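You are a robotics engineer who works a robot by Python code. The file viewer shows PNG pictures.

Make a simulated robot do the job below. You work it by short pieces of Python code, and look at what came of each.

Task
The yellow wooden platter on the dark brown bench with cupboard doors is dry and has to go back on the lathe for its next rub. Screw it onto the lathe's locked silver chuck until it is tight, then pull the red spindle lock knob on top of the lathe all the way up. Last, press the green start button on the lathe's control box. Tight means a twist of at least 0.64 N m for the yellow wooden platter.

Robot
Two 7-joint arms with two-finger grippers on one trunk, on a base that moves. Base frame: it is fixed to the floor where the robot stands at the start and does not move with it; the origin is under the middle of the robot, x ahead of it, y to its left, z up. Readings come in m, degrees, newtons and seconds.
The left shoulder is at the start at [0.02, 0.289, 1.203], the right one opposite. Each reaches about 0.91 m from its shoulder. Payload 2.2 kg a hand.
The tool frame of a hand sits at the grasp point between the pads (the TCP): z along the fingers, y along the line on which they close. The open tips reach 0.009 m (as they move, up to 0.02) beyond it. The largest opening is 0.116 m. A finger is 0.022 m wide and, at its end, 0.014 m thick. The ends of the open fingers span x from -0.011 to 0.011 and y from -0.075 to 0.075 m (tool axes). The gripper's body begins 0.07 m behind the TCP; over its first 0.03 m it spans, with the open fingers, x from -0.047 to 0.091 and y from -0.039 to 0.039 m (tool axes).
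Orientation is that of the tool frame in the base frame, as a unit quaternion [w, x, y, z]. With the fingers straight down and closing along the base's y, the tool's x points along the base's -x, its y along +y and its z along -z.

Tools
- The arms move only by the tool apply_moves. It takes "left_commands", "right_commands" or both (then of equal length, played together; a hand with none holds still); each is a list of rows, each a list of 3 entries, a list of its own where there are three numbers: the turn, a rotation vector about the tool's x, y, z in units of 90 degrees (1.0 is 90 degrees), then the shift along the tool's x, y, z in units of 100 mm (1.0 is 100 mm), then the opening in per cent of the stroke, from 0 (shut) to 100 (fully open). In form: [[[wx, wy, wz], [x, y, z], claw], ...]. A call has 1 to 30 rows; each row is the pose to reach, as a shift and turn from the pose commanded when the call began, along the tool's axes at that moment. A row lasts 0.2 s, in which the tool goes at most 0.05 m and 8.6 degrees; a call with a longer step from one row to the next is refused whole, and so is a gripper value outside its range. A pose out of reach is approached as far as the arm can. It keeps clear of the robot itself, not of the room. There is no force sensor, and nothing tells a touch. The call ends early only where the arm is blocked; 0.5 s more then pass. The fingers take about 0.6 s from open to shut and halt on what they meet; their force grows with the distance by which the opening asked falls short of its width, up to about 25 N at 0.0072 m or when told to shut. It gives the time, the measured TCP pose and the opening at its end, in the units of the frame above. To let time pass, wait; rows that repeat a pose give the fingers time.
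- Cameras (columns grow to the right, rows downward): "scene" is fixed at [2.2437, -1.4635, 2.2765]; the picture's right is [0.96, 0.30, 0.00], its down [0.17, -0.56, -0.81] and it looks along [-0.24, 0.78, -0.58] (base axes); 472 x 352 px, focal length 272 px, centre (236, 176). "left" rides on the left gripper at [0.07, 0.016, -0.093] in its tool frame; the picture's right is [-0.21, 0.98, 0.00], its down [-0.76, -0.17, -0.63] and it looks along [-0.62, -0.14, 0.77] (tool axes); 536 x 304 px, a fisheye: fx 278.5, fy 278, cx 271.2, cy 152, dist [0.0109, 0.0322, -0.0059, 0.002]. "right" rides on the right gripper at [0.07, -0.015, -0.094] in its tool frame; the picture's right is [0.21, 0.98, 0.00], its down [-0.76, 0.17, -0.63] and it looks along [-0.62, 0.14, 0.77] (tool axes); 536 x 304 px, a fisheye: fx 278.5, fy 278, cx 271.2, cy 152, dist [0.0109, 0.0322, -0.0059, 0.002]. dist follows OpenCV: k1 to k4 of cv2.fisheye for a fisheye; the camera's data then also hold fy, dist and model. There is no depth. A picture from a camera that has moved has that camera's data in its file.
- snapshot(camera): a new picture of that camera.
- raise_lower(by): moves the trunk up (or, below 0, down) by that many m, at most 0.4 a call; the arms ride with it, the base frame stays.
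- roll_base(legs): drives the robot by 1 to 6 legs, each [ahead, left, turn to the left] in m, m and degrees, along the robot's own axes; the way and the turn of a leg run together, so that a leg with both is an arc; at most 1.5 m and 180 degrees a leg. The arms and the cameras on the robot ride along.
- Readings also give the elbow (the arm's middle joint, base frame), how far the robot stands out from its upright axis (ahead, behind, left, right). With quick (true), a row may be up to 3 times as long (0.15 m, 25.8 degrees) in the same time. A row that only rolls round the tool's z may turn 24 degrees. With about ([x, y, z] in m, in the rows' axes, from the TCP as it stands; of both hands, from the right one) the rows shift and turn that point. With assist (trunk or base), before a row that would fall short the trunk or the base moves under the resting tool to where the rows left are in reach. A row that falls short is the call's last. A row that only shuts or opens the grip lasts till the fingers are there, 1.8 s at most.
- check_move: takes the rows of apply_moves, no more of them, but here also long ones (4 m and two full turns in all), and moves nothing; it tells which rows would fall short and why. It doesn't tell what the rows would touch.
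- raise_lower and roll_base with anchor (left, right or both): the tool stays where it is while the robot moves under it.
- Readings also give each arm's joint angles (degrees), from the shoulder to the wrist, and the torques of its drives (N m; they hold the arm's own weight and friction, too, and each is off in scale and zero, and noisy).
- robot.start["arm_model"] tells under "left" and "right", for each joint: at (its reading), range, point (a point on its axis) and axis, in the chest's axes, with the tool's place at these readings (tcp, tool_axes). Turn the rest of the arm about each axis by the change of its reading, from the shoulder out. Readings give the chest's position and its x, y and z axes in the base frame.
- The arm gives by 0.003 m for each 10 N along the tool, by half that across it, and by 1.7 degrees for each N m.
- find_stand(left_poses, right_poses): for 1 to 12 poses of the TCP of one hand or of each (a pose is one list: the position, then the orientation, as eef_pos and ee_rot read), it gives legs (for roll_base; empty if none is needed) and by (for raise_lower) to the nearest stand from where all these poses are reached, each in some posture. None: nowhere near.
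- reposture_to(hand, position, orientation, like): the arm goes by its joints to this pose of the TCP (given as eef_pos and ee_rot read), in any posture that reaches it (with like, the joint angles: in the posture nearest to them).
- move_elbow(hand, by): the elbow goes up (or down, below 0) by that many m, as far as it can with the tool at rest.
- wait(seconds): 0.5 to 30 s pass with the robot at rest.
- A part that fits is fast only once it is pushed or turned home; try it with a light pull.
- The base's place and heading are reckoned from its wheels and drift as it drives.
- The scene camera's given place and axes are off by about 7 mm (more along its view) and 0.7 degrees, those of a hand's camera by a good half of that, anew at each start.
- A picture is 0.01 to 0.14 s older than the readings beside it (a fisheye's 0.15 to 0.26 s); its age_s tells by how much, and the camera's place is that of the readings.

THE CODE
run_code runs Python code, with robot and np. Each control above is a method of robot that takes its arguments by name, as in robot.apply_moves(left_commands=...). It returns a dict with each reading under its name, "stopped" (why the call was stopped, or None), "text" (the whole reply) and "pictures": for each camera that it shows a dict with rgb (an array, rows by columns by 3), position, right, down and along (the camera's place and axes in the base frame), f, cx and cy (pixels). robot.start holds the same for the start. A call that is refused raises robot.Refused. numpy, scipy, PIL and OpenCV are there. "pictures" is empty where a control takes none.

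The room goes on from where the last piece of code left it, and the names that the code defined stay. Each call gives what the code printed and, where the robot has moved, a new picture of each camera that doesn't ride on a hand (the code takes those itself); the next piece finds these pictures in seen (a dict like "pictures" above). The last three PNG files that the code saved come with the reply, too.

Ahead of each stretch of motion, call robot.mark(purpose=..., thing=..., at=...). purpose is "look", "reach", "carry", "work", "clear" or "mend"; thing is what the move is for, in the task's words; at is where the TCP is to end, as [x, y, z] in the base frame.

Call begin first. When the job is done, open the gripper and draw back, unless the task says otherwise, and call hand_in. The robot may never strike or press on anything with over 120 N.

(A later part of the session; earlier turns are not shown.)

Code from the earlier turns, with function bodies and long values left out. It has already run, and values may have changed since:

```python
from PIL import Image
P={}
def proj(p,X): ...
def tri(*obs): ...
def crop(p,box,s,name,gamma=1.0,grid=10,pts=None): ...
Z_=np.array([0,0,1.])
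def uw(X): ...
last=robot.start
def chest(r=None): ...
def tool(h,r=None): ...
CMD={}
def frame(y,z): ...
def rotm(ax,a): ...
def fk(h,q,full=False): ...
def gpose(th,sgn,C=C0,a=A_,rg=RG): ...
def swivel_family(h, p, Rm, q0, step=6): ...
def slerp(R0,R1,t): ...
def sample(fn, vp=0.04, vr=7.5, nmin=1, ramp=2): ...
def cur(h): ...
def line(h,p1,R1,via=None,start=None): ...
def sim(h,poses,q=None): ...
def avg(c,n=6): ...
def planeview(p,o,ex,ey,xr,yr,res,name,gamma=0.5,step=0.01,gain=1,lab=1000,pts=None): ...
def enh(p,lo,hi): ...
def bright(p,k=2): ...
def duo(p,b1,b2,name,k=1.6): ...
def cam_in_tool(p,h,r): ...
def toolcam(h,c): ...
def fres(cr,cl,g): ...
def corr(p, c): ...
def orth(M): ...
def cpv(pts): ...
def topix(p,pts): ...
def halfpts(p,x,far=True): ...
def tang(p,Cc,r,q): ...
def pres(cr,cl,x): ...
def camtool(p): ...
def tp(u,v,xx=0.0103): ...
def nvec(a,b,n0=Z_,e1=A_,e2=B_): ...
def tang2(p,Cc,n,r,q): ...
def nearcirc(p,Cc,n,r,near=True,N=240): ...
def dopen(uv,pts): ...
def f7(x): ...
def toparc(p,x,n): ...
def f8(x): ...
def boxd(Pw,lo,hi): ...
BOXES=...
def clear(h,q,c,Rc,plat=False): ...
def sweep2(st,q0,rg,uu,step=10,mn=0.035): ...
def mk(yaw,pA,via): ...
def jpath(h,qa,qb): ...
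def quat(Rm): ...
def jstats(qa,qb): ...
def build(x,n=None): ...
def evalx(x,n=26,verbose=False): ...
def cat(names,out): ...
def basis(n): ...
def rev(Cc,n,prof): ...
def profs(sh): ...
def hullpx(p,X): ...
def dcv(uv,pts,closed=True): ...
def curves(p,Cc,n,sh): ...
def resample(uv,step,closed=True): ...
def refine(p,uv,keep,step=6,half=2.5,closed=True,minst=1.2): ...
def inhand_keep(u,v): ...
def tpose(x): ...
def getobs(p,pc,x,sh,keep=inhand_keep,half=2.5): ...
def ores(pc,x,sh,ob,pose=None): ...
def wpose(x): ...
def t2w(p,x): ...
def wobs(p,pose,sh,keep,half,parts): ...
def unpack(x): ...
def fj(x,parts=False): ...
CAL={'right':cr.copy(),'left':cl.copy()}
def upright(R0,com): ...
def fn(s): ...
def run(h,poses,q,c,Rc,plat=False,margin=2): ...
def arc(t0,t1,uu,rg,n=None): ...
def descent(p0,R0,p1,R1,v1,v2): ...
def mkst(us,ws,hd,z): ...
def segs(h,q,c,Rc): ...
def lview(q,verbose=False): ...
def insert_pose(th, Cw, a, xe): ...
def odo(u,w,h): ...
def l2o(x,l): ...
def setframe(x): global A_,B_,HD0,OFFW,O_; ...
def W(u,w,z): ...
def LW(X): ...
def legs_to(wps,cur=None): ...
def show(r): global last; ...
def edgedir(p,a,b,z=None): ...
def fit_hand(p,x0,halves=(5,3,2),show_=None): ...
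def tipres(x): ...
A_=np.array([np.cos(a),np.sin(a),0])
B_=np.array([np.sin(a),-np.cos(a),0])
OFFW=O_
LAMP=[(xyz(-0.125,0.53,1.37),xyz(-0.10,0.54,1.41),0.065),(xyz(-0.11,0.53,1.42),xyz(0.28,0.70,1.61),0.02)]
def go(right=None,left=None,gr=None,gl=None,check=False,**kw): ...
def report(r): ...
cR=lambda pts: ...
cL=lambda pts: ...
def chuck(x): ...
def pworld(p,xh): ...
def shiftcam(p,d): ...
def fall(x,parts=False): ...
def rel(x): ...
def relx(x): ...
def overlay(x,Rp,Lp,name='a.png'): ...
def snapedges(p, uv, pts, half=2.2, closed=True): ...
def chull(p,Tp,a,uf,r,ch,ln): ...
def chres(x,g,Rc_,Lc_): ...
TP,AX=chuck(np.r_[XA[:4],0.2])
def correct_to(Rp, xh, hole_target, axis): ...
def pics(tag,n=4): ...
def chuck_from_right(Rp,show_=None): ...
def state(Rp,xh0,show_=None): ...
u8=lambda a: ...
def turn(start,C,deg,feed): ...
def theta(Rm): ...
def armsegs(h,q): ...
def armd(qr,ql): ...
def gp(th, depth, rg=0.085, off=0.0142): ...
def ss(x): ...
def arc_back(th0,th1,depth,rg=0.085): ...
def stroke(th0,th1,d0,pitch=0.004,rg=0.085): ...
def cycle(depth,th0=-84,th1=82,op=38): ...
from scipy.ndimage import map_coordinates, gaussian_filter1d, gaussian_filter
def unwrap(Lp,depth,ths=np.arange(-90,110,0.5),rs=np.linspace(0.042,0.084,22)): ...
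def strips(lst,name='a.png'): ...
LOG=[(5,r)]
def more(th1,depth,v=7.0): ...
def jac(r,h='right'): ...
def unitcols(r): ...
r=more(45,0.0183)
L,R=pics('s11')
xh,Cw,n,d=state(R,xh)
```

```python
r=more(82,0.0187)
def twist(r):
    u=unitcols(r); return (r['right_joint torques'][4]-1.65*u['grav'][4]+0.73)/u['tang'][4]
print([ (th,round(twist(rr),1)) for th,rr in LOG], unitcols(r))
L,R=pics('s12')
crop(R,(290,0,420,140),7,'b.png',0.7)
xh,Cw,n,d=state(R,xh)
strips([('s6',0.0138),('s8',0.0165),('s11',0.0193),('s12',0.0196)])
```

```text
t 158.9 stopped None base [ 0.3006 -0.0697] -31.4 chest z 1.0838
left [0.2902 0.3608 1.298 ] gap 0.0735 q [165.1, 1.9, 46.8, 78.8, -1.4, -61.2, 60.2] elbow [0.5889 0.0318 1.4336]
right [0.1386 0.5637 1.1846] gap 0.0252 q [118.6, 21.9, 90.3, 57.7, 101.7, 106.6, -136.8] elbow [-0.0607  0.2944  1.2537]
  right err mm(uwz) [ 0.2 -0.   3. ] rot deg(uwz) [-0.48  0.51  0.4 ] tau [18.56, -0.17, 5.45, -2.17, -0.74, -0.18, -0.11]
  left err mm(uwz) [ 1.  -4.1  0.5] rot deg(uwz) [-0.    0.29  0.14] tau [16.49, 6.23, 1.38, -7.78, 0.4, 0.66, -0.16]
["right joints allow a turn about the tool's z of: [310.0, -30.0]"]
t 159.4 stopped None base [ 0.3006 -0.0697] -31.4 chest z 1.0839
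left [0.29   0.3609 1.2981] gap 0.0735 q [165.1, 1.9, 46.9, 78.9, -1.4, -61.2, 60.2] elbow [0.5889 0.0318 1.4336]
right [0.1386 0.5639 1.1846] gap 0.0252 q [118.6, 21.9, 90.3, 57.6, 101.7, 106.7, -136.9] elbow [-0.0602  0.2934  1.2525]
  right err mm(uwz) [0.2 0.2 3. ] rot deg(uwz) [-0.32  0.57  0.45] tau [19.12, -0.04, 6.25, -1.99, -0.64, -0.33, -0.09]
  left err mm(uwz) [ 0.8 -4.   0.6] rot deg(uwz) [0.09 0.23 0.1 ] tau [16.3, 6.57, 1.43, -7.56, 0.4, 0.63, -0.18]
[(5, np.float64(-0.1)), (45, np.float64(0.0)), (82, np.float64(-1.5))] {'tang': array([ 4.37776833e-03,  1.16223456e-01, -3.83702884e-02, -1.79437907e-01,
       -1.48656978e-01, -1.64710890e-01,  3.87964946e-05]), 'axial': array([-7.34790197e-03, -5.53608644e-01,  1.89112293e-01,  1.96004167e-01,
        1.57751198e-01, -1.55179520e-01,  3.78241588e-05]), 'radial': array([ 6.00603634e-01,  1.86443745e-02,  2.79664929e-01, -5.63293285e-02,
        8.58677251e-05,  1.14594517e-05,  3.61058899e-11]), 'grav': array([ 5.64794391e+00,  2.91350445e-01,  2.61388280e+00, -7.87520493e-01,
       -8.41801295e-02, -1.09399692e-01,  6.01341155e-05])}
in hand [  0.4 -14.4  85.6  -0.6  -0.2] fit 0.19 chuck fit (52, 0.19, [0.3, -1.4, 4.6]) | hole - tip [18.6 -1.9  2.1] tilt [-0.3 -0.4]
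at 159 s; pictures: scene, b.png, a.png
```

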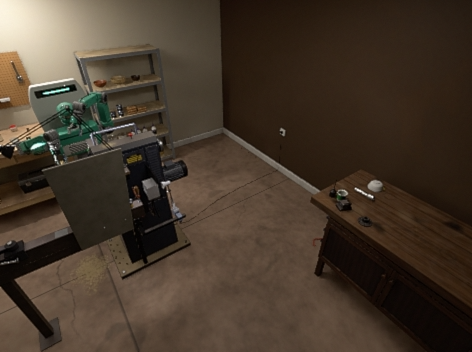

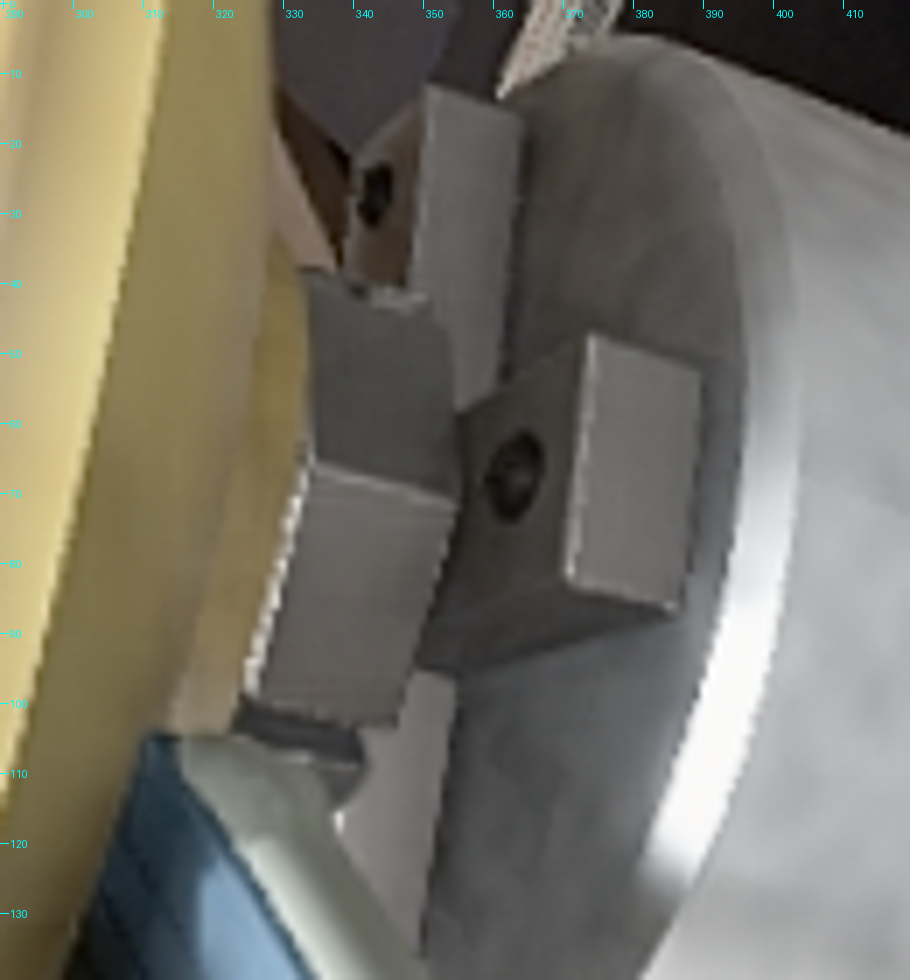

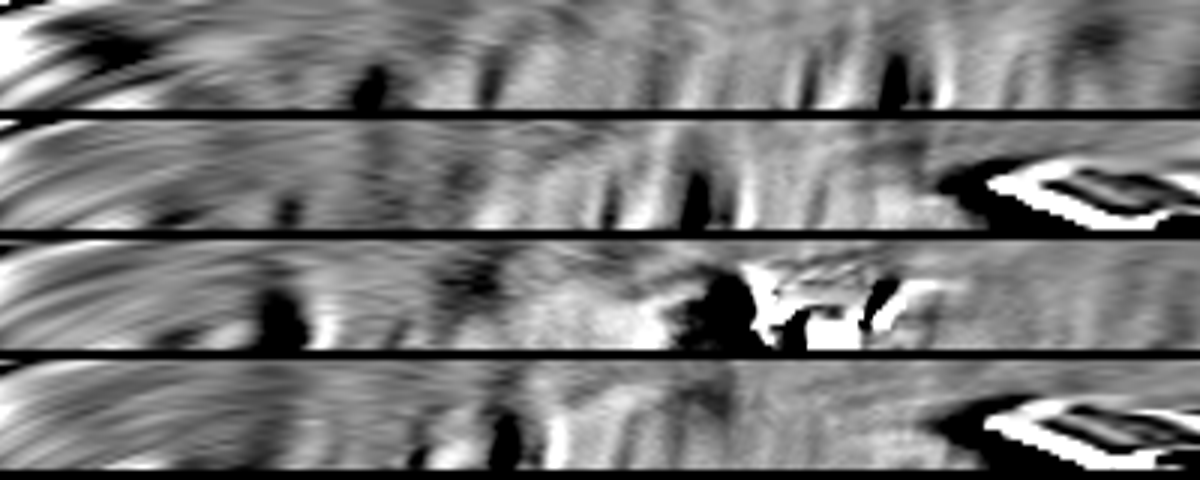

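```python
r=cycle(0.0197,th0=-82,th1=-35)
r=robot.wait(seconds=0.5); show(r); report(r); LOG.append((-35,r))
print(round(twist(r),1),{k:v.round(2) for k,v in unitcols(r).items()})
L,R=pics('s13')
crop(R,(290,0,420,140),7,'b.png',0.6)
xh,Cw,n,d=state(R,xh)
strips([('s6',0.0138),('s8',0.0165),('s12',0.0196),('s13',0.02)])
```

```text
t 164.7 stopped None base [ 0.3006 -0.0697] -31.4 chest z 1.0839
left [0.2901 0.3614 1.2979] gap 0.0735 q [165.2, 2.0, 46.9, 78.8, -1.4, -61.3, 60.2] elbow [0.5924 0.0294 1.4301]
right [0.1375 0.5662 1.0142] gap 0.0424 q [68.0, 23.5, 82.8, 61.8, -95.4, 108.1, -45.8] elbow [-0.0707  0.3075  0.9497]
  right err mm(uwz) [-0.7  2.4  1. ] rot deg(uwz) [-0.24 -0.16 -0.  ] tau [22.29, 0.43, 8.19, 0.52, -0.02, 0.08, 0.02]
  left err mm(uwz) [ 0.9 -3.5  0.4] rot deg(uwz) [-0.    0.29  0.14] tau [16.04, 5.63, 1.56, -7.88, 0.39, 0.73, -0.19]
["right joints allow a turn about the tool's z of: [210.0, -130.0]"]
t 167.4 stopped None base [ 0.3006 -0.0697] -31.4 chest z 1.0843
left [0.2871 0.3646 1.2975] gap 0.0735 q [165.5, 2.3, 46.9, 79.5, -1.4, -60.9, 60.2] elbow [0.5922 0.0313 1.4324]
right [0.1374 0.5107 1.0381] gap 0.024 q [68.8, 44.3, 87.6, 120.0, -56.3, 88.0, -80.5] elbow [-0.1894  0.2623  0.9832]
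  right err mm(uwz) [ -1.3   4.8 -10.5] rot deg(uwz) [ 1.72 -0.3   0.22] tau [27.36, 1.32, 19.45, 7.83, -6.38, 1.03, 0.03]
  left err mm(uwz) [-2.  -0.3 -0. ] rot deg(uwz) [ 0.12  0.35 -0.  ] tau [16.41, 6.63, 1.68, -7.53, 0.35, 0.7, -0.17]
["right joints allow a turn about the tool's z of: [270.0, -120.0]"]
t 167.9 stopped None base [ 0.3006 -0.0697] -31.4 chest z 1.0843
left [0.2874 0.3648 1.2974] gap 0.0735 q [165.5, 2.4, 46.9, 79.5, -1.4, -60.9, 60.2] elbow [0.5916 0.0271 1.4337]
right [0.1374 0.5108 1.0381] gap 0.024 q [68.8, 44.2, 87.6, 120.0, -56.2, 88.0, -80.5] elbow [-0.1894  0.2623  0.9832]
  right err mm(uwz) [ -1.3   4.9 -10.5] rot deg(uwz) [ 1.72 -0.3   0.22] tau [27.11, 0.25, 19.35, 7.14, -6.41, 1.0, 0.06]
  left err mm(uwz) [-1.8 -0.1 -0.1] rot deg(uwz) [ 0.12  0.35 -0.  ] tau [15.63, 6.03, 1.47, -7.38, 0.37, 0.66, -0.13]
19.6 {'tang': array([ 0.44, -0.09,  0.33,  0.25, -0.22,  0.04,  0.  ]), 'axial': array([ 0.  , -0.52, -0.12,  0.21, -0.04, -0.22,  0.  ]), 'radial': array([-0.33, -0.08, -0.28,  0.19,  0.  , -0.  ,  0.  ]), 'grav': array([ 4.35, -0.3 ,  3.55,  1.15, -0.79,  0.13,  0.  ])}
in hand [-13.1 -13.2  91.1  -0.4  -0. ] fit 0.24 chuck fit (48, 0.2, [1.6, -1.1, 2.7]) | hole - tip [19.8  2.8 -0.5] tilt [-0.1 -0.1]
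at 168 s; pictures: scene, b.png, a.png
```

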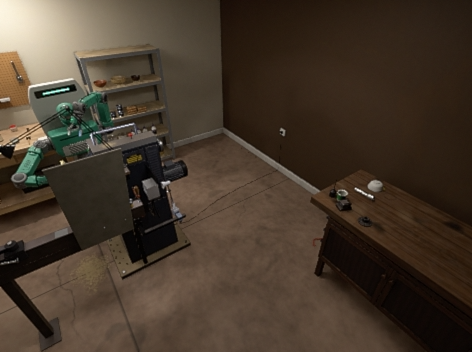

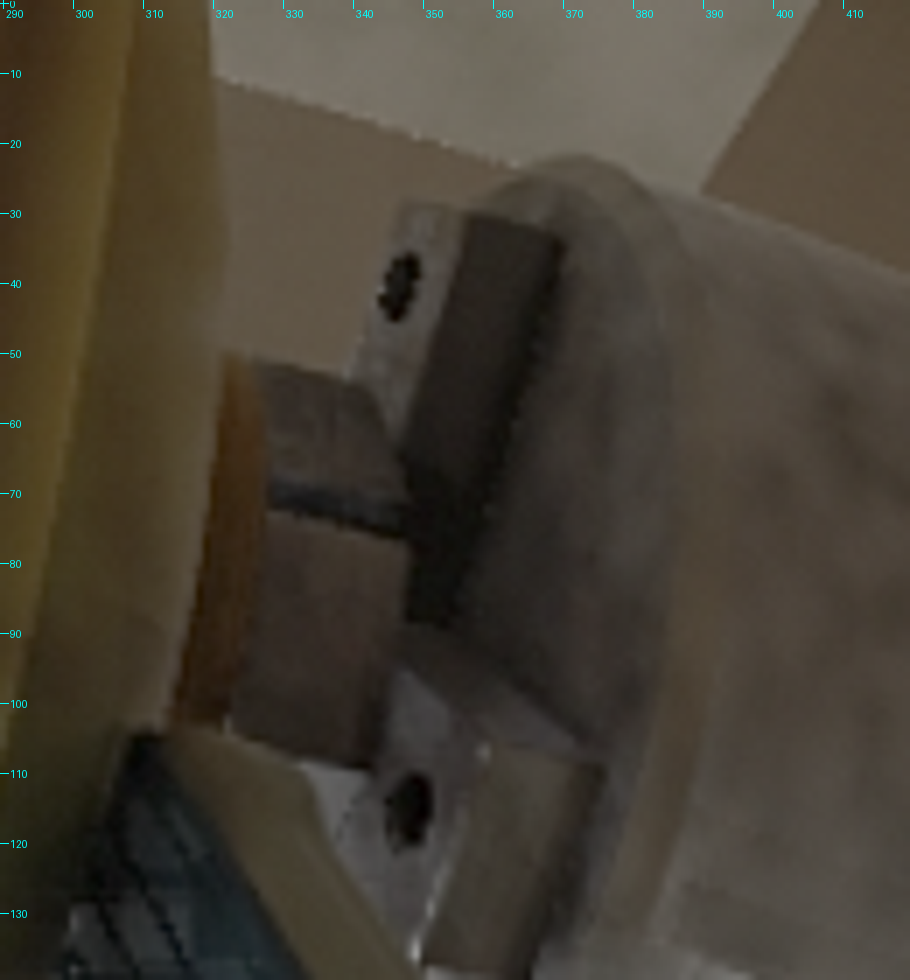

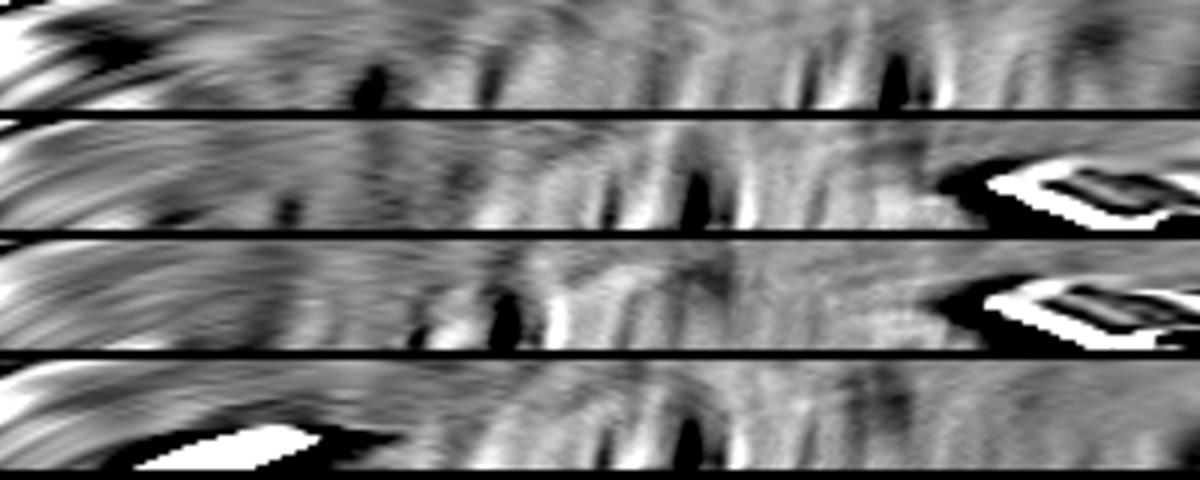

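```python
print(list(P.keys()))
print(LAMP); print(BOXES); print(OFFW)
KN=W(0.642,0.609,1.2875); GB=W(0.339,0.250,1.080)
def P2(p,X):
    uv=proj(p,np.atleast_2d(X)); return np.array(uv[0] if isinstance(uv,tuple) else uv)
for k,p in P.items():
    try:
        a=P2(p,KN)[0]; b=P2(p,GB)[0]; H_,W_=p['rgb'].shape[:2]
        da=(KN-np.array(p['position']))@np.array(p['along']); db=(GB-np.array(p['position']))@np.array(p['along'])
        s=''
        if da>0 and 0<a[0]<W_ and 0<a[1]<H_: s+=' knob %s d %.2f'%(a.round(),np.linalg.norm(KN-p['position']))
        if db>0 and 0<b[0]<W_ and 0<b[1]<H_: s+=' button %s d %.2f'%(b.round(),np.linalg.norm(GB-p['position']))
        if s: print(k,LW(np.array(p['position'])).round(2),s)
    except Exception as e: print(k,e)
```

```text
['scene0', 'left0', 'right0', 'left1', 'right1', 'scene1', 'left2', 'right2', 'scene2', 'left3', 'right3', 'scene3', 'left4', 'right4', 'scene4', 'right4a', 'left4a', 'right5', 'left5', 'right6', 'left6', 'right7', 'left7', 'right8', 'left8', 'right9', 'right10', 'left10', 'right11', 'right12', 'right13', 'left14', 'right14', 'scene14', 'right15', 'left16', 'right16', 'scene16', 'left17', 'left18', 'right18', 'left19', 'right19', 'left20', 'right20', 'left21', 'right21', 'left22', 'right22', 'left23', 'right23', 'lefts0', 'rights0', 'lefts1', 'rights1', 'lefts2', 'rights2', 'lefts3', 'rights3', 'lefts4', 'rights4', 'lefts5', 'rights5', 'lefts6', 'rights6', 'lefts7', 'rights7', 'lefts8', 'rights8', 'lefts9', 'rights9', 'lefts10', 'rights10', 'lefts11', 'rights11', 'lefts12', 'rights12', 'lefts13', 'rights13']
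[(array([ 0.32374771, -0.43784977,  1.37      ]), array([ 0.34753314, -0.4252302 ,  1.41      ]), 0.065), (array([ 0.33343957, -0.42640128,  1.42      ]), array([ 0.71517744, -0.23858169,  1.61      ]), 0.02)]
[((0.33, 0.217, 0.985), (0.43, 0.403, 1.156)), ((0.34, 0.42, 0), (0.83, 0.78, 1.25)), ((0.38, 0.465, 1.2), (0.73, 0.49, 1.325)), ((0.43, 0.29, 1.05), (0.75, 0.42, 1.09)), ((-1, 0.95, 0.7), (0.5, 1.1, 0.93)), ((0.03, 1.02, 0.7), (0.48, 1.1, 1.45)), ((0.26, 0.47, 1.0), (0.35, 0.68, 1.21)), ((0.2, 0.513, 1.043), (0.26, 0.637, 1.167))]
[-0.02696459  0.05634683  0.        ]
scene0 [0.31 2.72 2.28]  knob [129. 133.] d 2.35 button [ 88. 147.] d 2.74
left0 [0.43 0.23 1.56]  knob [276. 242.] d 0.52
right0 [0.07 0.46 1.53]  knob [377. 275.] d 0.64 button [454.  29.] d 0.57
left1 [ 0.66 -0.1   1.56]  knob [ 51. 234.] d 0.76 button [34.  3.] d 0.68
right1 [0.39 0.24 1.53]  knob [111. 223.] d 0.51
scene1 [0.31 2.72 2.28]  knob [129. 133.] d 2.35 button [ 88. 147.] d 2.74
scene2 [0.31 2.72 2.28]  knob [129. 133.] d 2.35 button [ 88. 147.] d 2.74
scene3 [0.31 2.72 2.28]  knob [129. 133.] d 2.35 button [ 88. 147.] d 2.74
scene4 [0.31 2.72 2.28]  knob [129. 133.] d 2.35 button [ 88. 147.] d 2.74
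scene14 [0.31 2.72 2.28]  knob [129. 133.] d 2.35 button [ 88. 147.] d 2.74
left16 [0.84 0.24 1.56]  knob [166. 220.] d 0.50 button [26. 16.] d 0.70
scene16 [0.31 2.72 2.28]  knob [129. 133.] d 2.35 button [ 88. 147.] d 2.74
left17 [0.58 0.32 1.56]  knob [339. 179.] d 0.40
left18 [0.58 0.32 1.44]  knob [355. 253.] d 0.33
right19 [0.08 0.65 0.96]  button [379. 296.] d 0.50
right20 [0.1  0.65 0.95]  button [366. 291.] d 0.48
right21 [0.11 0.65 0.95]  button [359. 292.] d 0.48
right22 [0.12 0.65 0.95]  button [358. 291.] d 0.48
right23 [0.12 0.65 0.95]  button [356. 291.] d 0.47
rights0 [0.12 0.65 0.95]  button [356. 291.] d 0.47
rights1 [0.12 0.65 0.95]  button [352. 292.] d 0.48
rights2 [0.12 0.43 1.03]  knob [520. 226.] d 0.61
rights6 [0.12 0.62 0.91]  knob [526. 103.] d 0.64
rights10 [0.12 0.39 1.05]  knob [512. 235.] d 0.61
rights13 [0.12 0.47 0.93]  knob [496. 179.] d 0.65
at 168 s; pictures: none, as the robot has not moved
```

```python
crop(P['left18'],(260,150,460,304),5,'a.png',0.7,pts=P2(P['left18'],KN))
crop(P['left17'],(240,80,460,260),5,'b.png',0.7,pts=P2(P['left17'],KN))
crop(P['right0'],(380,0,536,140),6,'c.png',0.7,pts=P2(P['right0'],GB))
```

```text
at 168 s; pictures: a.png, b.png, c.png
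```

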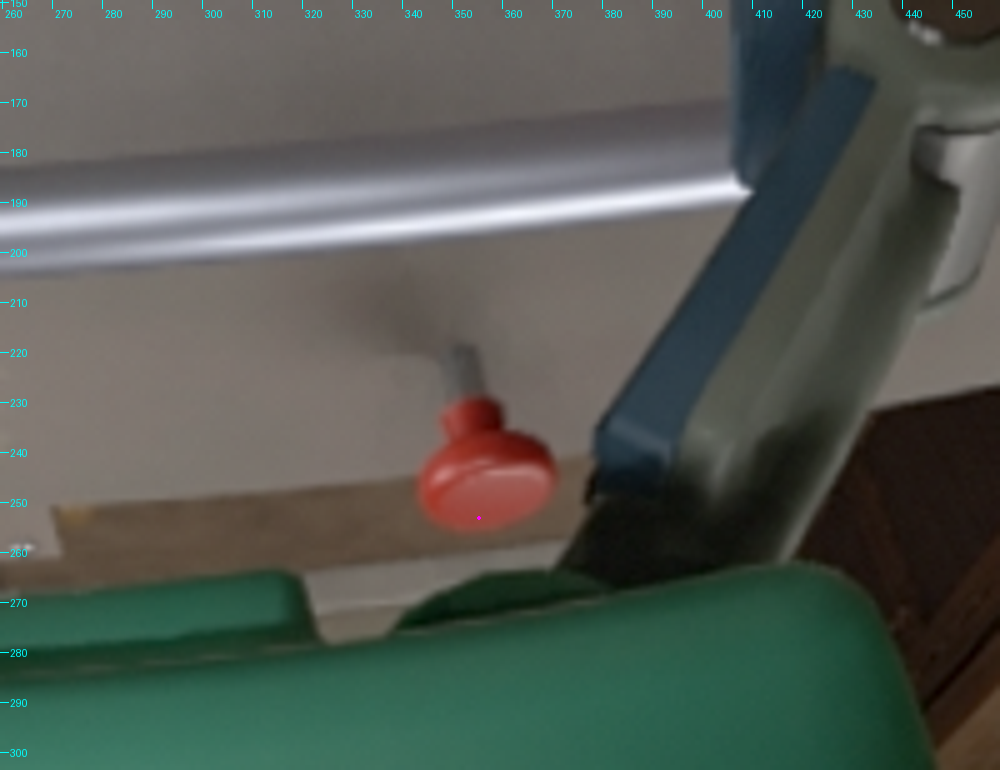

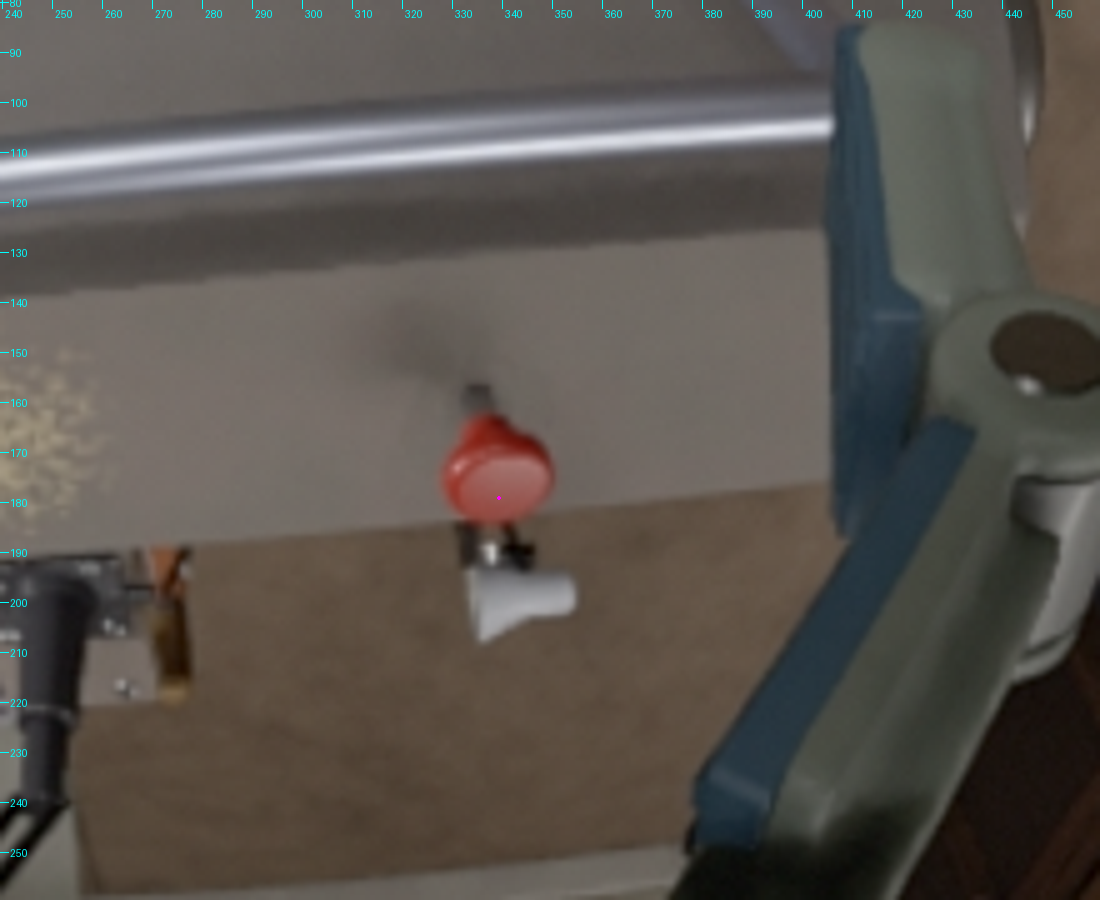

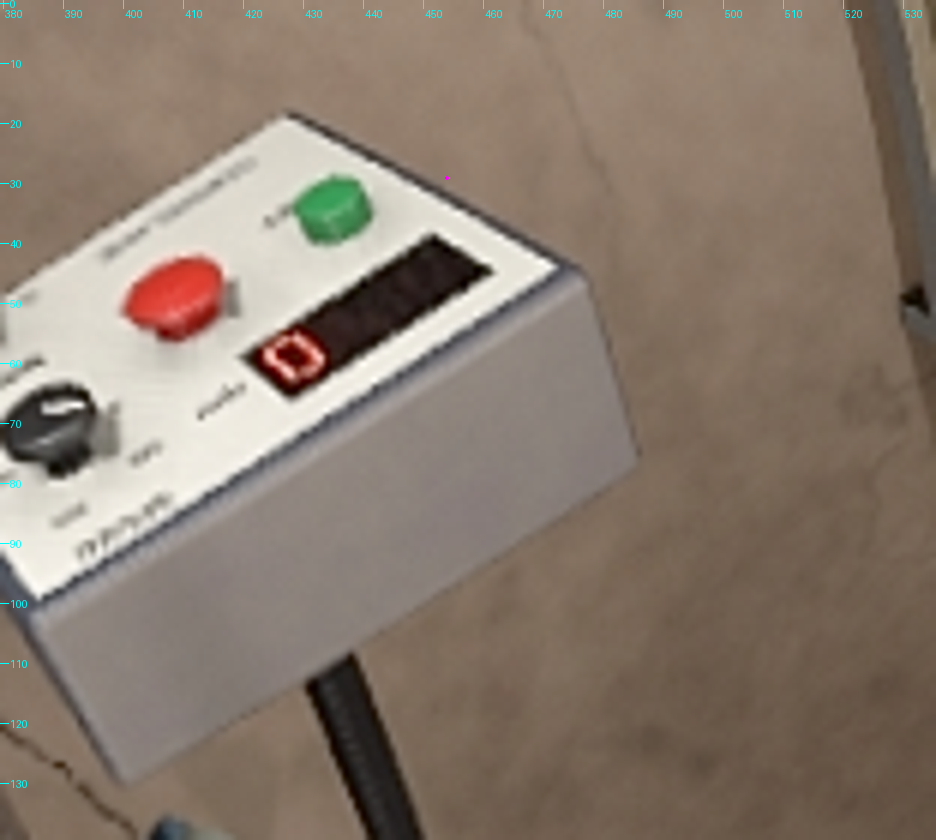

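```python
crop(P['left16'],(130,180,210,250),10,'a.png',0.7,pts=P2(P['left16'],KN))
cl=lambda k:corr(P[k],CAL['left'])
X,e=tri((cl('left17'),340.5,176.5),(cl('left18'),358.5,249)); print('top',LW(X),e)
X,e=tri((cl('left17'),335,158.3),(cl('left18'),352.3,220.5)); print('base',LW(X),e)
pl,Rl=CMD['left']; print(LW(pl),'x',uw(Rl[:,0]).round(2),'y',uw(Rl[:,1]).round(2),'z',uw(Rl[:,2]).round(2))
c,Rc=chest(); print(LW(c)); ql=np.array(last['left_joint angles'])
def kpose(pitch,yaw,roll,tipz=1.268,K=KN):
    z=np.cos(np.radians(pitch))*(B_*np.cos(np.radians(yaw))+A_*np.sin(np.radians(yaw)))-Z_*np.sin(np.radians(pitch))
    y=A_*np.cos(np.radians(yaw))-B_*np.sin(np.radians(yaw)); Rm=frame(y,z)@rotm(Z_,np.radians(roll))
    tip=np.array([K[0],K[1],tipz]); return tip-0.017*z,Rm
for dz in (0,0.12):
  for pitch in (65,78,90):
    for roll in (0,90,-90,180):
        p1,R1=kpose(pitch,10,roll)
        fn=line('left',p1+0.08*Z_,R1,via=(pl+p1)/2+0.2*Z_); poses,_=sample(fn,0.04,8); poses+=[(p1+0.04*Z_,R1),(p1,R1)]
        qs,ok,mc,mj=run('left',poses,ql,c+dz*Z_,Rc)
        print(dz,pitch,roll,'x',uw(R1[:,0]).round(1),len(poses),ok,qs[-1].round(),mc,mj)
```

```text
top [0.6451 0.6092 1.2831] [0.0013, 0.0013]
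base [0.6453 0.6114 1.2399] [0.002, 0.002]
[0.2891 0.3649 1.2975] x [-0.42 -0.9  -0.09] y [ 0.78 -0.31 -0.53] z [-0.46  0.29 -0.84]
[ 0.2965 -0.0646  1.0843]
0 65 0 x [-0.2 -0.9 -0.4] 16 False [131.   3.  30.  19. -30. -89.  10.] [ 0.275 -0.027  0.14 ] 20
0 65 90 x [ 1.  -0.2 -0. ] 19 False [130.   4.  41.  19. -41. -90. -78.] [0.27  0.021 0.142] 20
0 65 -90 x [-1.   0.2 -0. ] 16 False [132.   1.  15.  19. -16. -88.  98.] [0.278 0.025 0.138] 23
0 65 180 x [0.2 0.9 0.4] 25 False [123. -15. -93.  27.  90. -97. 170.] [0.239 0.022 0.138] 75
0 78 0 x [-0.2 -1.  -0.2] 16 False [132.   5.  33.  24. -28. -98.  12.] [ 0.275 -0.03   0.14 ] 20
0 78 90 x [ 1.  -0.2 -0. ] 18 False [136.   3.  18.  29. -16. -93. -80.] [ 0.275 -0.001  0.144] 20
0 78 -90 x [-1.   0.2 -0. ] 16 False [ 124.   -1.   19.    4.  -16. -107.   96.] [ 0.275 -0.006  0.138] 20
0 78 180 x [0.2 1.  0.2] 25 False [ 125.   -3.  -32.    6.   28. -106.  170.] [ 0.231 -0.01   0.136] 20
0 90 0 x [-0.2 -1.  -0. ] 16 False [ 125.    1.   32.    9.  -26. -113.    9.] [ 0.274 -0.029  0.141] 20
0 90 90 x [ 1.  -0.2 -0. ] 18 False [ 125.    1.   42.    8.  -34. -113.  -81.] [ 0.27  -0.02   0.145] 20
0 90 -90 x [-1.   0.2 -0. ] 16 False [ 132.    2.   20.   24.  -14. -103.  100.] [ 0.274 -0.012  0.138] 20
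0 90 180 x [0.2 1.  0. ] 25 False [ 125.   -2.  -17.    7.   14. -113.  170.] [ 0.238 -0.025  0.129] 20
0.12 65 0 x [-0.2 -0.9 -0.4] 16 True [138.  10.  25.  54. -32. -65.  20.] [ 0.271 -0.019  0.15 ] 18
0.12 65 90 x [ 1.  -0.2 -0. ] 19 True [133.  16.  42.  54. -50. -70. -63.] [0.261 0.034 0.153] 17
0.12 65 -90 x [-1.   0.2 -0. ] 16 True [140.   0.   5.  54.  -7. -61.  99.] [0.266 0.034 0.149] 18
0.12 65 180 x [0.2 0.9 0.4] 25 True [133. -20. -44.  54.  50. -70. 164.] [0.239 0.034 0.142] 21
0.12 78 0 x [-0.2 -1.  -0.2] 16 False [120.   2.  29.  14. -29. -95.   9.] [0.264 0.009 0.151] 23
0.12 78 90 x [ 1.  -0.2 -0. ] 18 False [116.   1.  45.   7. -45. -99. -82.] [0.256 0.052 0.155] 20
0.12 78 -90 x [-1.   0.2 -0. ] 16 False [121.  -0.   9.  14.  -9. -94.  96.] [0.252 0.052 0.149] 20
0.12 78 180 x [0.2 1.  0.2] 25 False [ 113.  -15.  -93.   28.   90. -101.  170.] [0.221 0.048 0.127] 61
0.12 90 0 x [-0.2 -1.  -0. ] 16 False [ 123.    5.   31.   24.  -26. -101.   12.] [ 0.256 -0.     0.152] 25
0.12 90 90 x [ 1.  -0.2 -0. ] 18 False [126.   2.  12.  29. -10. -96. -82.] [0.252 0.025 0.156] 23
0.12 90 -90 x [-1.   0.2 -0. ] 16 False [ 115.   -1.   13.    4.  -11. -110.   96.] [0.243 0.027 0.149] 24
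0.12 90 180 x [0.2 1.  0. ] 25 False [ 115.   -2.  -37.    4.   34. -111.  170.] [0.207 0.025 0.118] 21
at 168 s; pictures: a.png
```

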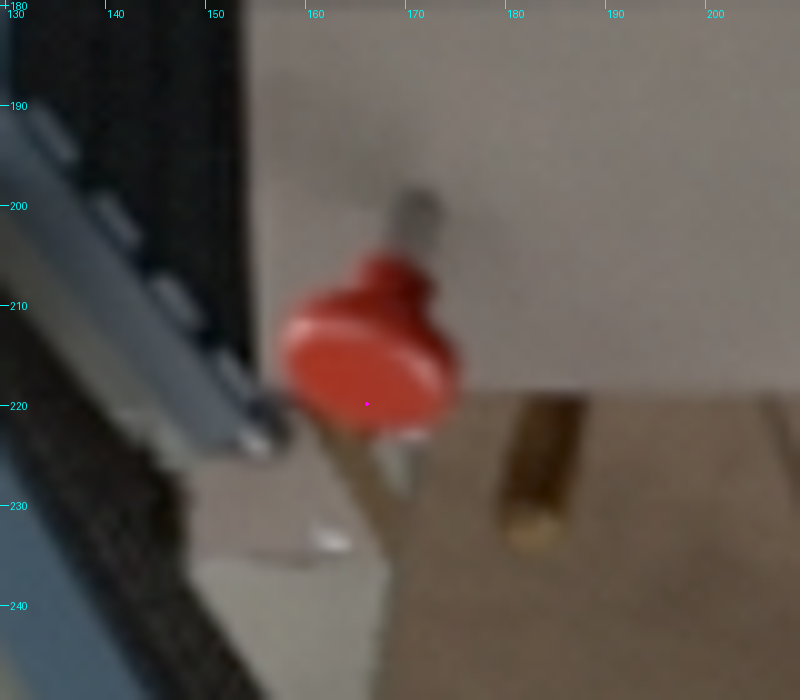

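```python
X,e=tri((cl('left17'),340.5,176.5),(cl('left18'),358.5,249),(cl('left16'),166,217.3)); print('top',LW(X),e); KN=np.array(X)
X,e=tri((cl('left17'),335,158.3),(cl('left18'),352.3,220.5),(cl('left16'),171,200.5)); print('base',LW(X),e)
for dz in (0.16,0.2,0.24):
  for pitch,yaw in ((65,10),(75,10),(85,10)):
    for roll in (-90,-60,180):
        p1,R1=kpose(pitch,yaw,roll,K=KN); st=(pl+dz*Z_,Rl)
        fn=line('left',p1+0.07*Z_,R1,via=(st[0]+p1+0.07*Z_)/2+0.06*Z_,start=st); poses,_=sample(fn,0.04,8); poses+=[(p1+0.04*Z_,R1),(p1,R1)]
        qs,ok,mc,mj=run('left',poses,ql,c+dz*Z_,Rc)
        print(dz,pitch,roll,'x',uw(R1[:,0]).round(1),len(poses),ok,qs[-3].round(),qs[-1].round(),mc,mj)
pr,Rr=CMD['right']; qr=np.array(last['right_joint angles'])
def bpose(al,roll,back=0.0,pit=0):
    z=(A_*np.cos(np.radians(al))+B_*np.sin(np.radians(al)))*np.cos(np.radians(pit))-Z_*np.sin(np.radians(pit)); Rm=frame(-B_,z)@rotm(Z_,np.radians(roll))
    return GB-0.02*z-back*A_,Rm
dz=0.2
for al in (0,15,30):
    for roll in (0,90,-90,180):
        p1,R1=bpose(al,roll,0.07); p1=p1-dz*Z_
        fn=line('right',p1,R1,via=pr-0.15*Rr[:,2]); poses,_=sample(fn,0.04,8); poses+=[(p1+k*A_,R1) for k in (0.035,0.075)]
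        qs,ok,mc,mj=run('right',poses,qr,c,Rc)
        print(al,roll,'x',uw(R1[:,0]).round(1),len(poses),ok,qs[-3].round(),qs[-1].round(),mc,mj)
```

```text
top [0.6434 0.6027 1.2879] [0.0016, 0.0018, 0.0005]
base [0.6428 0.6023 1.2486] [0.002, 0.0029, 0.001]
0.16 65 -90 x [-1.   0.2 -0. ] 15 True [141.   0.   5.  51.  -7. -65.  98.] [141.   1.   4.  62.  -7. -54.  99.] [0.268 0.029 0.14 ] 6
0.16 65 -60 x [-0.9 -0.3 -0.2] 15 True [141.   4.  12.  51. -16. -66.  72.] [140.   4.  11.  62. -17. -55.  74.] [0.265 0.019 0.14 ] 6
0.16 65 180 x [0.2 0.9 0.4] 25 True [137. -15. -32.  51.  36. -70. 170.] [137. -18. -30.  62.  39. -59. 166.] [0.24  0.029 0.138] 11
0.16 75 -90 x [-1.   0.2 -0. ] 16 True [128.   0.   7.  24.  -8. -89.  97.] [133.   1.   7.  45.  -8. -73.  98.] [0.26  0.044 0.14 ] 12
0.16 75 -60 x [-0.9 -0.3 -0.1] 16 True [127.   2.  15.  24. -15. -89.  68.] [132.   4.  14.  45. -16. -73.  72.] [0.26  0.038 0.14 ] 12
0.16 75 180 x [0.2 1.  0.3] 25 False [ 116.  -15.  -94.   28.   90. -101.  170.] [ 102.  -21. -116.   45.  110. -105.  163.] [0.226 0.045 0.132] 34
0.16 85 -90 x [-1.   0.2 -0. ] 16 False [ 118.   -1.   11.    4.   -9. -108.   96.] [119.   0.  11.  17. -10. -96.  97.] [0.249 0.053 0.14 ] 20
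0.16 85 -60 x [-0.9 -0.3 -0. ] 16 False [ 118.   -1.   18.    4.  -16. -108.   66.] [118.   1.  17.  17. -17. -97.  68.] [0.255 0.051 0.141] 23
0.16 85 180 x [0.2 1.  0.1] 25 False [ 117.  -13.  -84.   24.   80. -106.  170.] [ 110.  -14.  -94.   27.   90. -105.  170.] [0.213 0.049 0.125] 66
0.2 65 -90 x [-1.   0.2 -0. ] 16 True [141.   0.   4.  58.  -6. -58.  98.] [140.   0.   3.  67.  -6. -48.  99.] [0.261 0.029 0.14 ] 6
0.2 65 -60 x [-0.9 -0.3 -0.2] 16 True [141.   4.  11.  58. -15. -59.  73.] [139.   4.  10.  67. -16. -49.  75.] [0.259 0.019 0.14 ] 6
0.2 65 180 x [0.2 0.9 0.4] 25 True [139. -15. -26.  58.  32. -62. 170.] [137. -16. -24.  67.  34. -52. 167.] [0.236 0.029 0.138] 9
0.2 75 -90 x [-1.   0.2 -0. ] 16 True [132.   1.   6.  39.  -7. -78.  97.] [133.   1.   6.  52.  -7. -66.  98.] [0.256 0.044 0.14 ] 7
0.2 75 -60 x [-0.9 -0.3 -0.1] 16 True [131.   3.  13.  39. -15. -79.  70.] [132.   4.  13.  52. -15. -67.  72.] [0.254 0.038 0.141] 7
0.2 75 180 x [0.2 1.  0.3] 25 True [126. -15. -48.  39.  49. -85. 170.] [125. -20. -46.  52.  51. -75. 165.] [0.221 0.044 0.131] 17
0.2 85 -90 x [-1.   0.2 -0. ] 16 False [124.   1.   9.  24.  -8. -95.  97.] [120.   1.   9.  27.  -8. -89.  97.] [0.245 0.055 0.14 ] 20
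0.2 85 -60 x [-0.9 -0.3 -0. ] 16 False [125.   2.  16.  27. -15. -93.  69.] [120.   2.  16.  27. -15. -89.  69.] [0.248 0.055 0.141] 23
0.2 85 180 x [0.2 1.  0.1] 25 False [ 112.  -13.  -94.   26.   90. -106.  170.] [ 107.  -15.  -93.   28.   90. -103.  170.] [0.208 0.054 0.123] 70
0.24 65 -90 x [-1.   0.2 -0. ] 16 True [141.  -0.   3.  64.  -5. -52.  98.] [138.  -1.   2.  71.  -5. -42.  99.] [0.256 0.029 0.14 ] 5
0.24 65 -60 x [-0.9 -0.3 -0.2] 16 True [140.   4.  10.  64. -15. -53.  74.] [138.   3.   8.  71. -16. -43.  75.] [0.254 0.019 0.14 ] 5
0.24 65 180 x [0.2 0.9 0.4] 25 True [139. -14. -21.  64.  29. -55. 170.] [136. -15. -19.  71.  31. -46. 167.] [0.232 0.029 0.138] 6
0.24 75 -90 x [-1.   0.2 -0. ] 16 True [133.   1.   5.  47.  -6. -71.  98.] [132.   1.   5.  57.  -6. -60.  98.] [0.251 0.045 0.14 ] 6
0.24 75 -60 x [-0.9 -0.3 -0.1] 16 True [132.   4.  12.  47. -14. -71.  71.] [131.   4.  11.  57. -15. -61.  73.] [0.249 0.038 0.141] 6
0.24 75 180 x [0.2 1.  0.3] 25 True [128. -15. -36.  47.  39. -76. 170.] [127. -18. -34.  57.  41. -66. 167.] [0.218 0.045 0.129] 12
0.24 85 -90 x [-1.   0.2 -0. ] 16 False [115.  -0.   7.  10.  -7. -99.  96.] [121.   1.   7.  36.  -7. -80.  97.] [0.241 0.055 0.14 ] 16
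0.24 85 -60 x [-0.9 -0.3 -0. ] 16 False [115.   0.  14.  10. -14. -99.  66.] [121.   3.  14.  36. -14. -81.  70.] [0.243 0.055 0.141] 16
0.24 85 180 x [0.2 1.  0.1] 25 False [ 109.  -14.  -94.   27.   90. -104.  170.] [ 103.  -19.  -93.   36.   90. -100.  166.] [0.205 0.055 0.122] 59
0 0 x [ 0.  0. -1.] 16 True [  82.   57.   57.  133. -123.   25.   -0.] [  68.   47.   74.  130. -103.   14.  -20.] [0.343 0.054 0.169] 11
0 90 x [ 0. -1. -0.] 22 False [ 49.  62.  95. 133.   5. -14. -42.] [ 50.  48.  95. 130.   5.  -4. -42.] [0.341 0.051 0.119] 9
0 -90 x [-0.  1. -0.] 17 True [  84.   57.   55.  133. -121.   26.  -92.] [  71.   47.   71.  130. -100.   16. -111.] [0.344 0.053 0.169] 11
0 180 x [ 0. -0.  1.] 24 True [  72.   60.   68.  133. -134.   20. -170.] [  54.   48.   90.  130. -136.    5. -170.] [0.344 0.05  0.166] 12
15 0 x [ 0.  0. -1.] 15 True [ 69.  60.  65. 141. -79.  26. -50.] [ 70.  44.  66. 137. -58.  34. -67.] [0.343 0.054 0.137] 12
15 90 x [ 0.3 -1.  -0. ] 21 False [ 19.  58. 121. 141.   8.   3. -55.] [ 25.  44. 115. 137.   6.  15. -57.] [0.342 0.051 0.089] 9
15 -90 x [-0.3  1.  -0. ] 17 True [  77.   57.   56.  141.  -79.   31. -138.] [  76.   42.   60.  137.  -60.   39. -153.] [0.334 0.053 0.137] 10
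15 180 x [ 0. -0.  1.] 24 True [  16.   58.  124.  141. -147.   -4. -170.] [  17.   41.  123.  137. -153.  -17. -170.] [0.343 0.05  0.137] 29
30 0 x [ 0.  0. -1.] 13 False [ 49.  56.  78. 142. -64.  38. -75.] [ 51.  41.  79. 142. -45.  49. -93.] [0.345 0.056 0.094] 10
30 90 x [ 0.5 -0.9 -0. ] 20 False [ -5.  44. 137. 142.   0.  13. -63.] [  1.  30. 129. 142.  -1.  28. -70.] [0.342 0.051 0.066] 11
30 -90 x [-0.5  0.9 -0. ] 16 False [  67.   52.   58.  142.  -66.   49. -158.] [  68.   36.   62.  142.  -49.   60. -170.] [0.344 0.053 0.094] 10
30 180 x [ 0. -0.  1.] 25 False [  -6.   43.  141.  142. -162.  -14. -170.] [   3.   32.  134.  142. -162.  -29. -170.] [0.343 0.049 0.106] 47
at 168 s; pictures: none, as the robot has not moved
```

```python
print([l for l in last['text'].split('\n') if 'trunk' in l or 'stands' in l])
for dz in (0.22,0.26,0.3):
  for pitch in (76,80):
    for roll in (-80,):
        p1,R1=kpose(pitch,10,roll,K=KN); st=(pl+dz*Z_,Rl)
        fn=line('left',p1-0.07*R1[:,2],R1,via=(st[0]+p1+0.07*Z_)/2+0.04*Z_,start=st); poses,_=sample(fn,0.04,8); poses+=[(p1-0.04*R1[:,2],R1),(p1,R1),(p1+0.035*Z_,R1)]
        qs,ok,mc,mj=run('left',poses,ql,c+dz*Z_,Rc)
        print(dz,pitch,roll,len(poses),ok,qs[-4].round(),qs[-2].round(),qs[-1].round(),mc,mj)
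    p1,R1=bpose(8,-90,0.08); p1=p1-dz*Z_
    fn=line('right',p1,R1,via=pr-0.15*Rr[:,2]); poses,_=sample(fn,0.04,8); poses+=[(p1+k*A_,R1) for k in (0.04,0.085)]
    qs,ok,mc,mj=run('right',poses,qr,c,Rc)
    print('  right',len(poses),ok,qs[-3].round(),qs[-1].round(),mc,mj)
```

```text
['trunk travel left (down, up): [-0.229, 0.261]', 'stands out: [0.59, 0.302, 0.358, 0.59]']
0.22 76 -80 17 True [136.   2.   7.  50.  -8. -72.  89.] [131.   2.   7.  53.  -9. -65.  89.] [132.   2.   7.  48.  -9. -70.  89.] [0.256 0.046 0.14 ] 5
  right 17 True [  77.   59.   56.  135. -105.   27. -113.] [  69.   45.   67.  132.  -76.   25. -140.] [0.344 0.053 0.157] 15
0.22 80 -80 17 True [130.   1.   8.  39.  -9. -82.  88.] [127.   2.   8.  45.  -9. -73.  89.] [127.   1.   8.  39.  -9. -79.  88.] [0.253 0.052 0.14 ] 7
  right 17 True [  77.   59.   56.  135. -105.   27. -113.] [  69.   45.   67.  132.  -76.   25. -140.] [0.344 0.053 0.157] 15
0.26 76 -80 17 True [136.   2.   6.  56.  -8. -66.  89.] [130.   2.   6.  57.  -8. -59.  89.] [131.   1.   6.  53.  -8. -64.  89.] [0.251 0.046 0.14 ] 5
  right 17 True [  73.   56.   54.  130. -109.   31. -112.] [  65.   43.   66.  127.  -86.   27. -133.] [0.344 0.053 0.158] 12
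0.26 80 -80 17 True [131.   2.   7.  47.  -8. -74.  89.] [127.   2.   7.  50.  -8. -67.  89.] [127.   2.   7.  46.  -8. -72.  88.] [0.249 0.052 0.14 ] 6
  right 17 True [  73.   56.   54.  130. -109.   31. -112.] [  65.   43.   66.  127.  -86.   27. -133.] [0.344 0.053 0.158] 12
0.3 76 -80 18 True [135.   1.   5.  61.  -7. -60.  89.] [128.   1.   5.  60.  -7. -54.  89.] [130.   1.   5.  57.  -7. -58.  89.] [0.248 0.046 0.14 ] 4
  right 17 True [  69.   52.   52.  124. -112.   35. -111.] [  62.   41.   63.  121.  -94.   30. -127.] [0.344 0.053 0.159] 9
0.3 80 -80 18 True [130.   1.   6.  52.  -7. -68.  89.] [125.   1.   6.  53.  -7. -61.  89.] [126.   1.   6.  51.  -7. -66.  89.] [0.245 0.052 0.14 ] 5
  right 17 True [  69.   52.   52.  124. -112.   35. -111.] [  62.   41.   63.  121.  -94.   30. -127.] [0.344 0.053 0.159] 9
at 168 s; pictures: none, as the robot has not moved
```

```python
DZ=0.22
pr,Rr=CMD['right']; pm,Rm_=tool('right'); tang=np.cross(AX,-Rr[:,2])
pa=pr-0.010*tang
print('windup mm',(pr-pm)@tang*1000)
p1,R1=bpose(8,-90,0.08); p1=p1-DZ*Z_
# straight out of the rim first, the turn of the hand sets in once the tips are free
def fn(s):
    p=(1-s)**2*pa+2*s*(1-s)*(pa-0.16*Rr[:,2])+s*s*p1; return p,slerp(Rr,R1,ss((s-0.08)/0.92)*0.5+0.5*max(0,(s-0.08)/0.92))
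poses,tt=sample(fn,0.04,8.2,ramp=2)
gr=[0,42]+[42 if t<0.45 else 0 for t in tt]
poses=[(pa,Rr),(pa,Rr)]+poses
qs,ok,mc,mj=run('right',poses,np.array(last['right_joint angles']),*chest()); print(len(poses),ok,mc,mj,qs[-1].round())
for (p,Rm),g in zip(poses[:10],gr):
    tip=p+0.0187*Rm[:,2]; v=uw(tip-TP); print(LW(p),'tip r',np.hypot(v[1],v[2]).round(3),'tip u',LW(tip)[0],g)
txt=go(right=poses,gr=gr,check=True); print(txt)
```

```text
windup mm 11.428983627610322
17 True [0.345 0.045 0.181] 7 [  78.   59.   55.  135. -104.   27. -113.]
[0.1387 0.5117 1.0404] tip r 0.072 tip u 0.1387 0
[0.1387 0.5117 1.0404] tip r 0.072 tip u 0.1387 42
[0.1389 0.5008 1.0329] tip r 0.085 tip u 0.1389 42
[0.1402 0.4793 1.0179] tip r 0.111 tip u 0.1409 42
[0.1436 0.4535 1.    ] tip r 0.142 tip u 0.1465 42
[0.1477 0.4331 0.9859] tip r 0.167 tip u 0.1526 42
[0.1523 0.415  0.9734] tip r 0.19 tip u 0.1593 42
[0.1574 0.3982 0.9619] tip r 0.211 tip u 0.1665 42
[0.1631 0.382  0.9508] tip r 0.232 tip u 0.1741 0
[0.1694 0.3661 0.9399] tip r 0.253 tip u 0.1822 0
every row is in reach
at 168 s; pictures: scene
```

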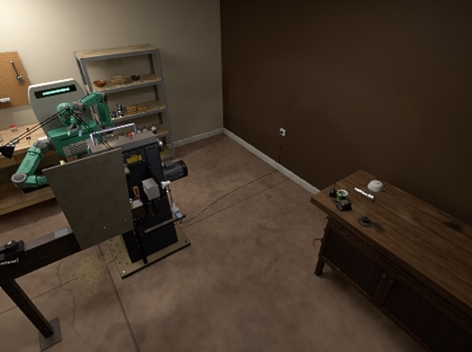

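```python
robot.mark(purpose="clear",thing="yellow wooden platter",at=poses[-1][0].tolist())
r=go(right=poses,gr=gr)
L,R=pics('s14')
crop(L,(160,20,330,170),6,'c.png',0.7)
strips([('s12',0.0196),('s13',0.02),('s14',0.02)])
Image.fromarray(u8(R['rgb'])).resize((1072,608),Image.BICUBIC).save('b.png')
```

```text
t 171.8 stopped None base [ 0.3006 -0.0697] -31.4 chest z 1.0848
left [0.2889 0.3621 1.2971] gap 0.0735 q [165.0, 2.2, 46.8, 79.1, -1.5, -61.0, 60.1] elbow [0.5947 0.0293 1.434 ]
right [0.238  0.249  0.8614] gap 0.0 q [76.9, 59.5, 56.2, 134.5, -107.0, 27.0, -110.5] elbow [-0.2692  0.2046  1.0229]
  right err mm(uwz) [-1.2  1.8  1.4] rot deg(uwz) [-0.17  0.3   0.09] tau [11.06, 1.93, 6.83, 4.51, -0.22, 1.06, -0.02]
  left err mm(uwz) [-0.2 -2.8 -0.4] rot deg(uwz) [0.09 0.23 0.1 ] tau [16.11, 5.18, 1.4, -7.85, 0.37, 0.69, -0.13]
["right joints allow a turn about the tool's z of: [290.0, -110.0]"]
at 172 s; pictures: scene, c.png, a.png, b.png
```

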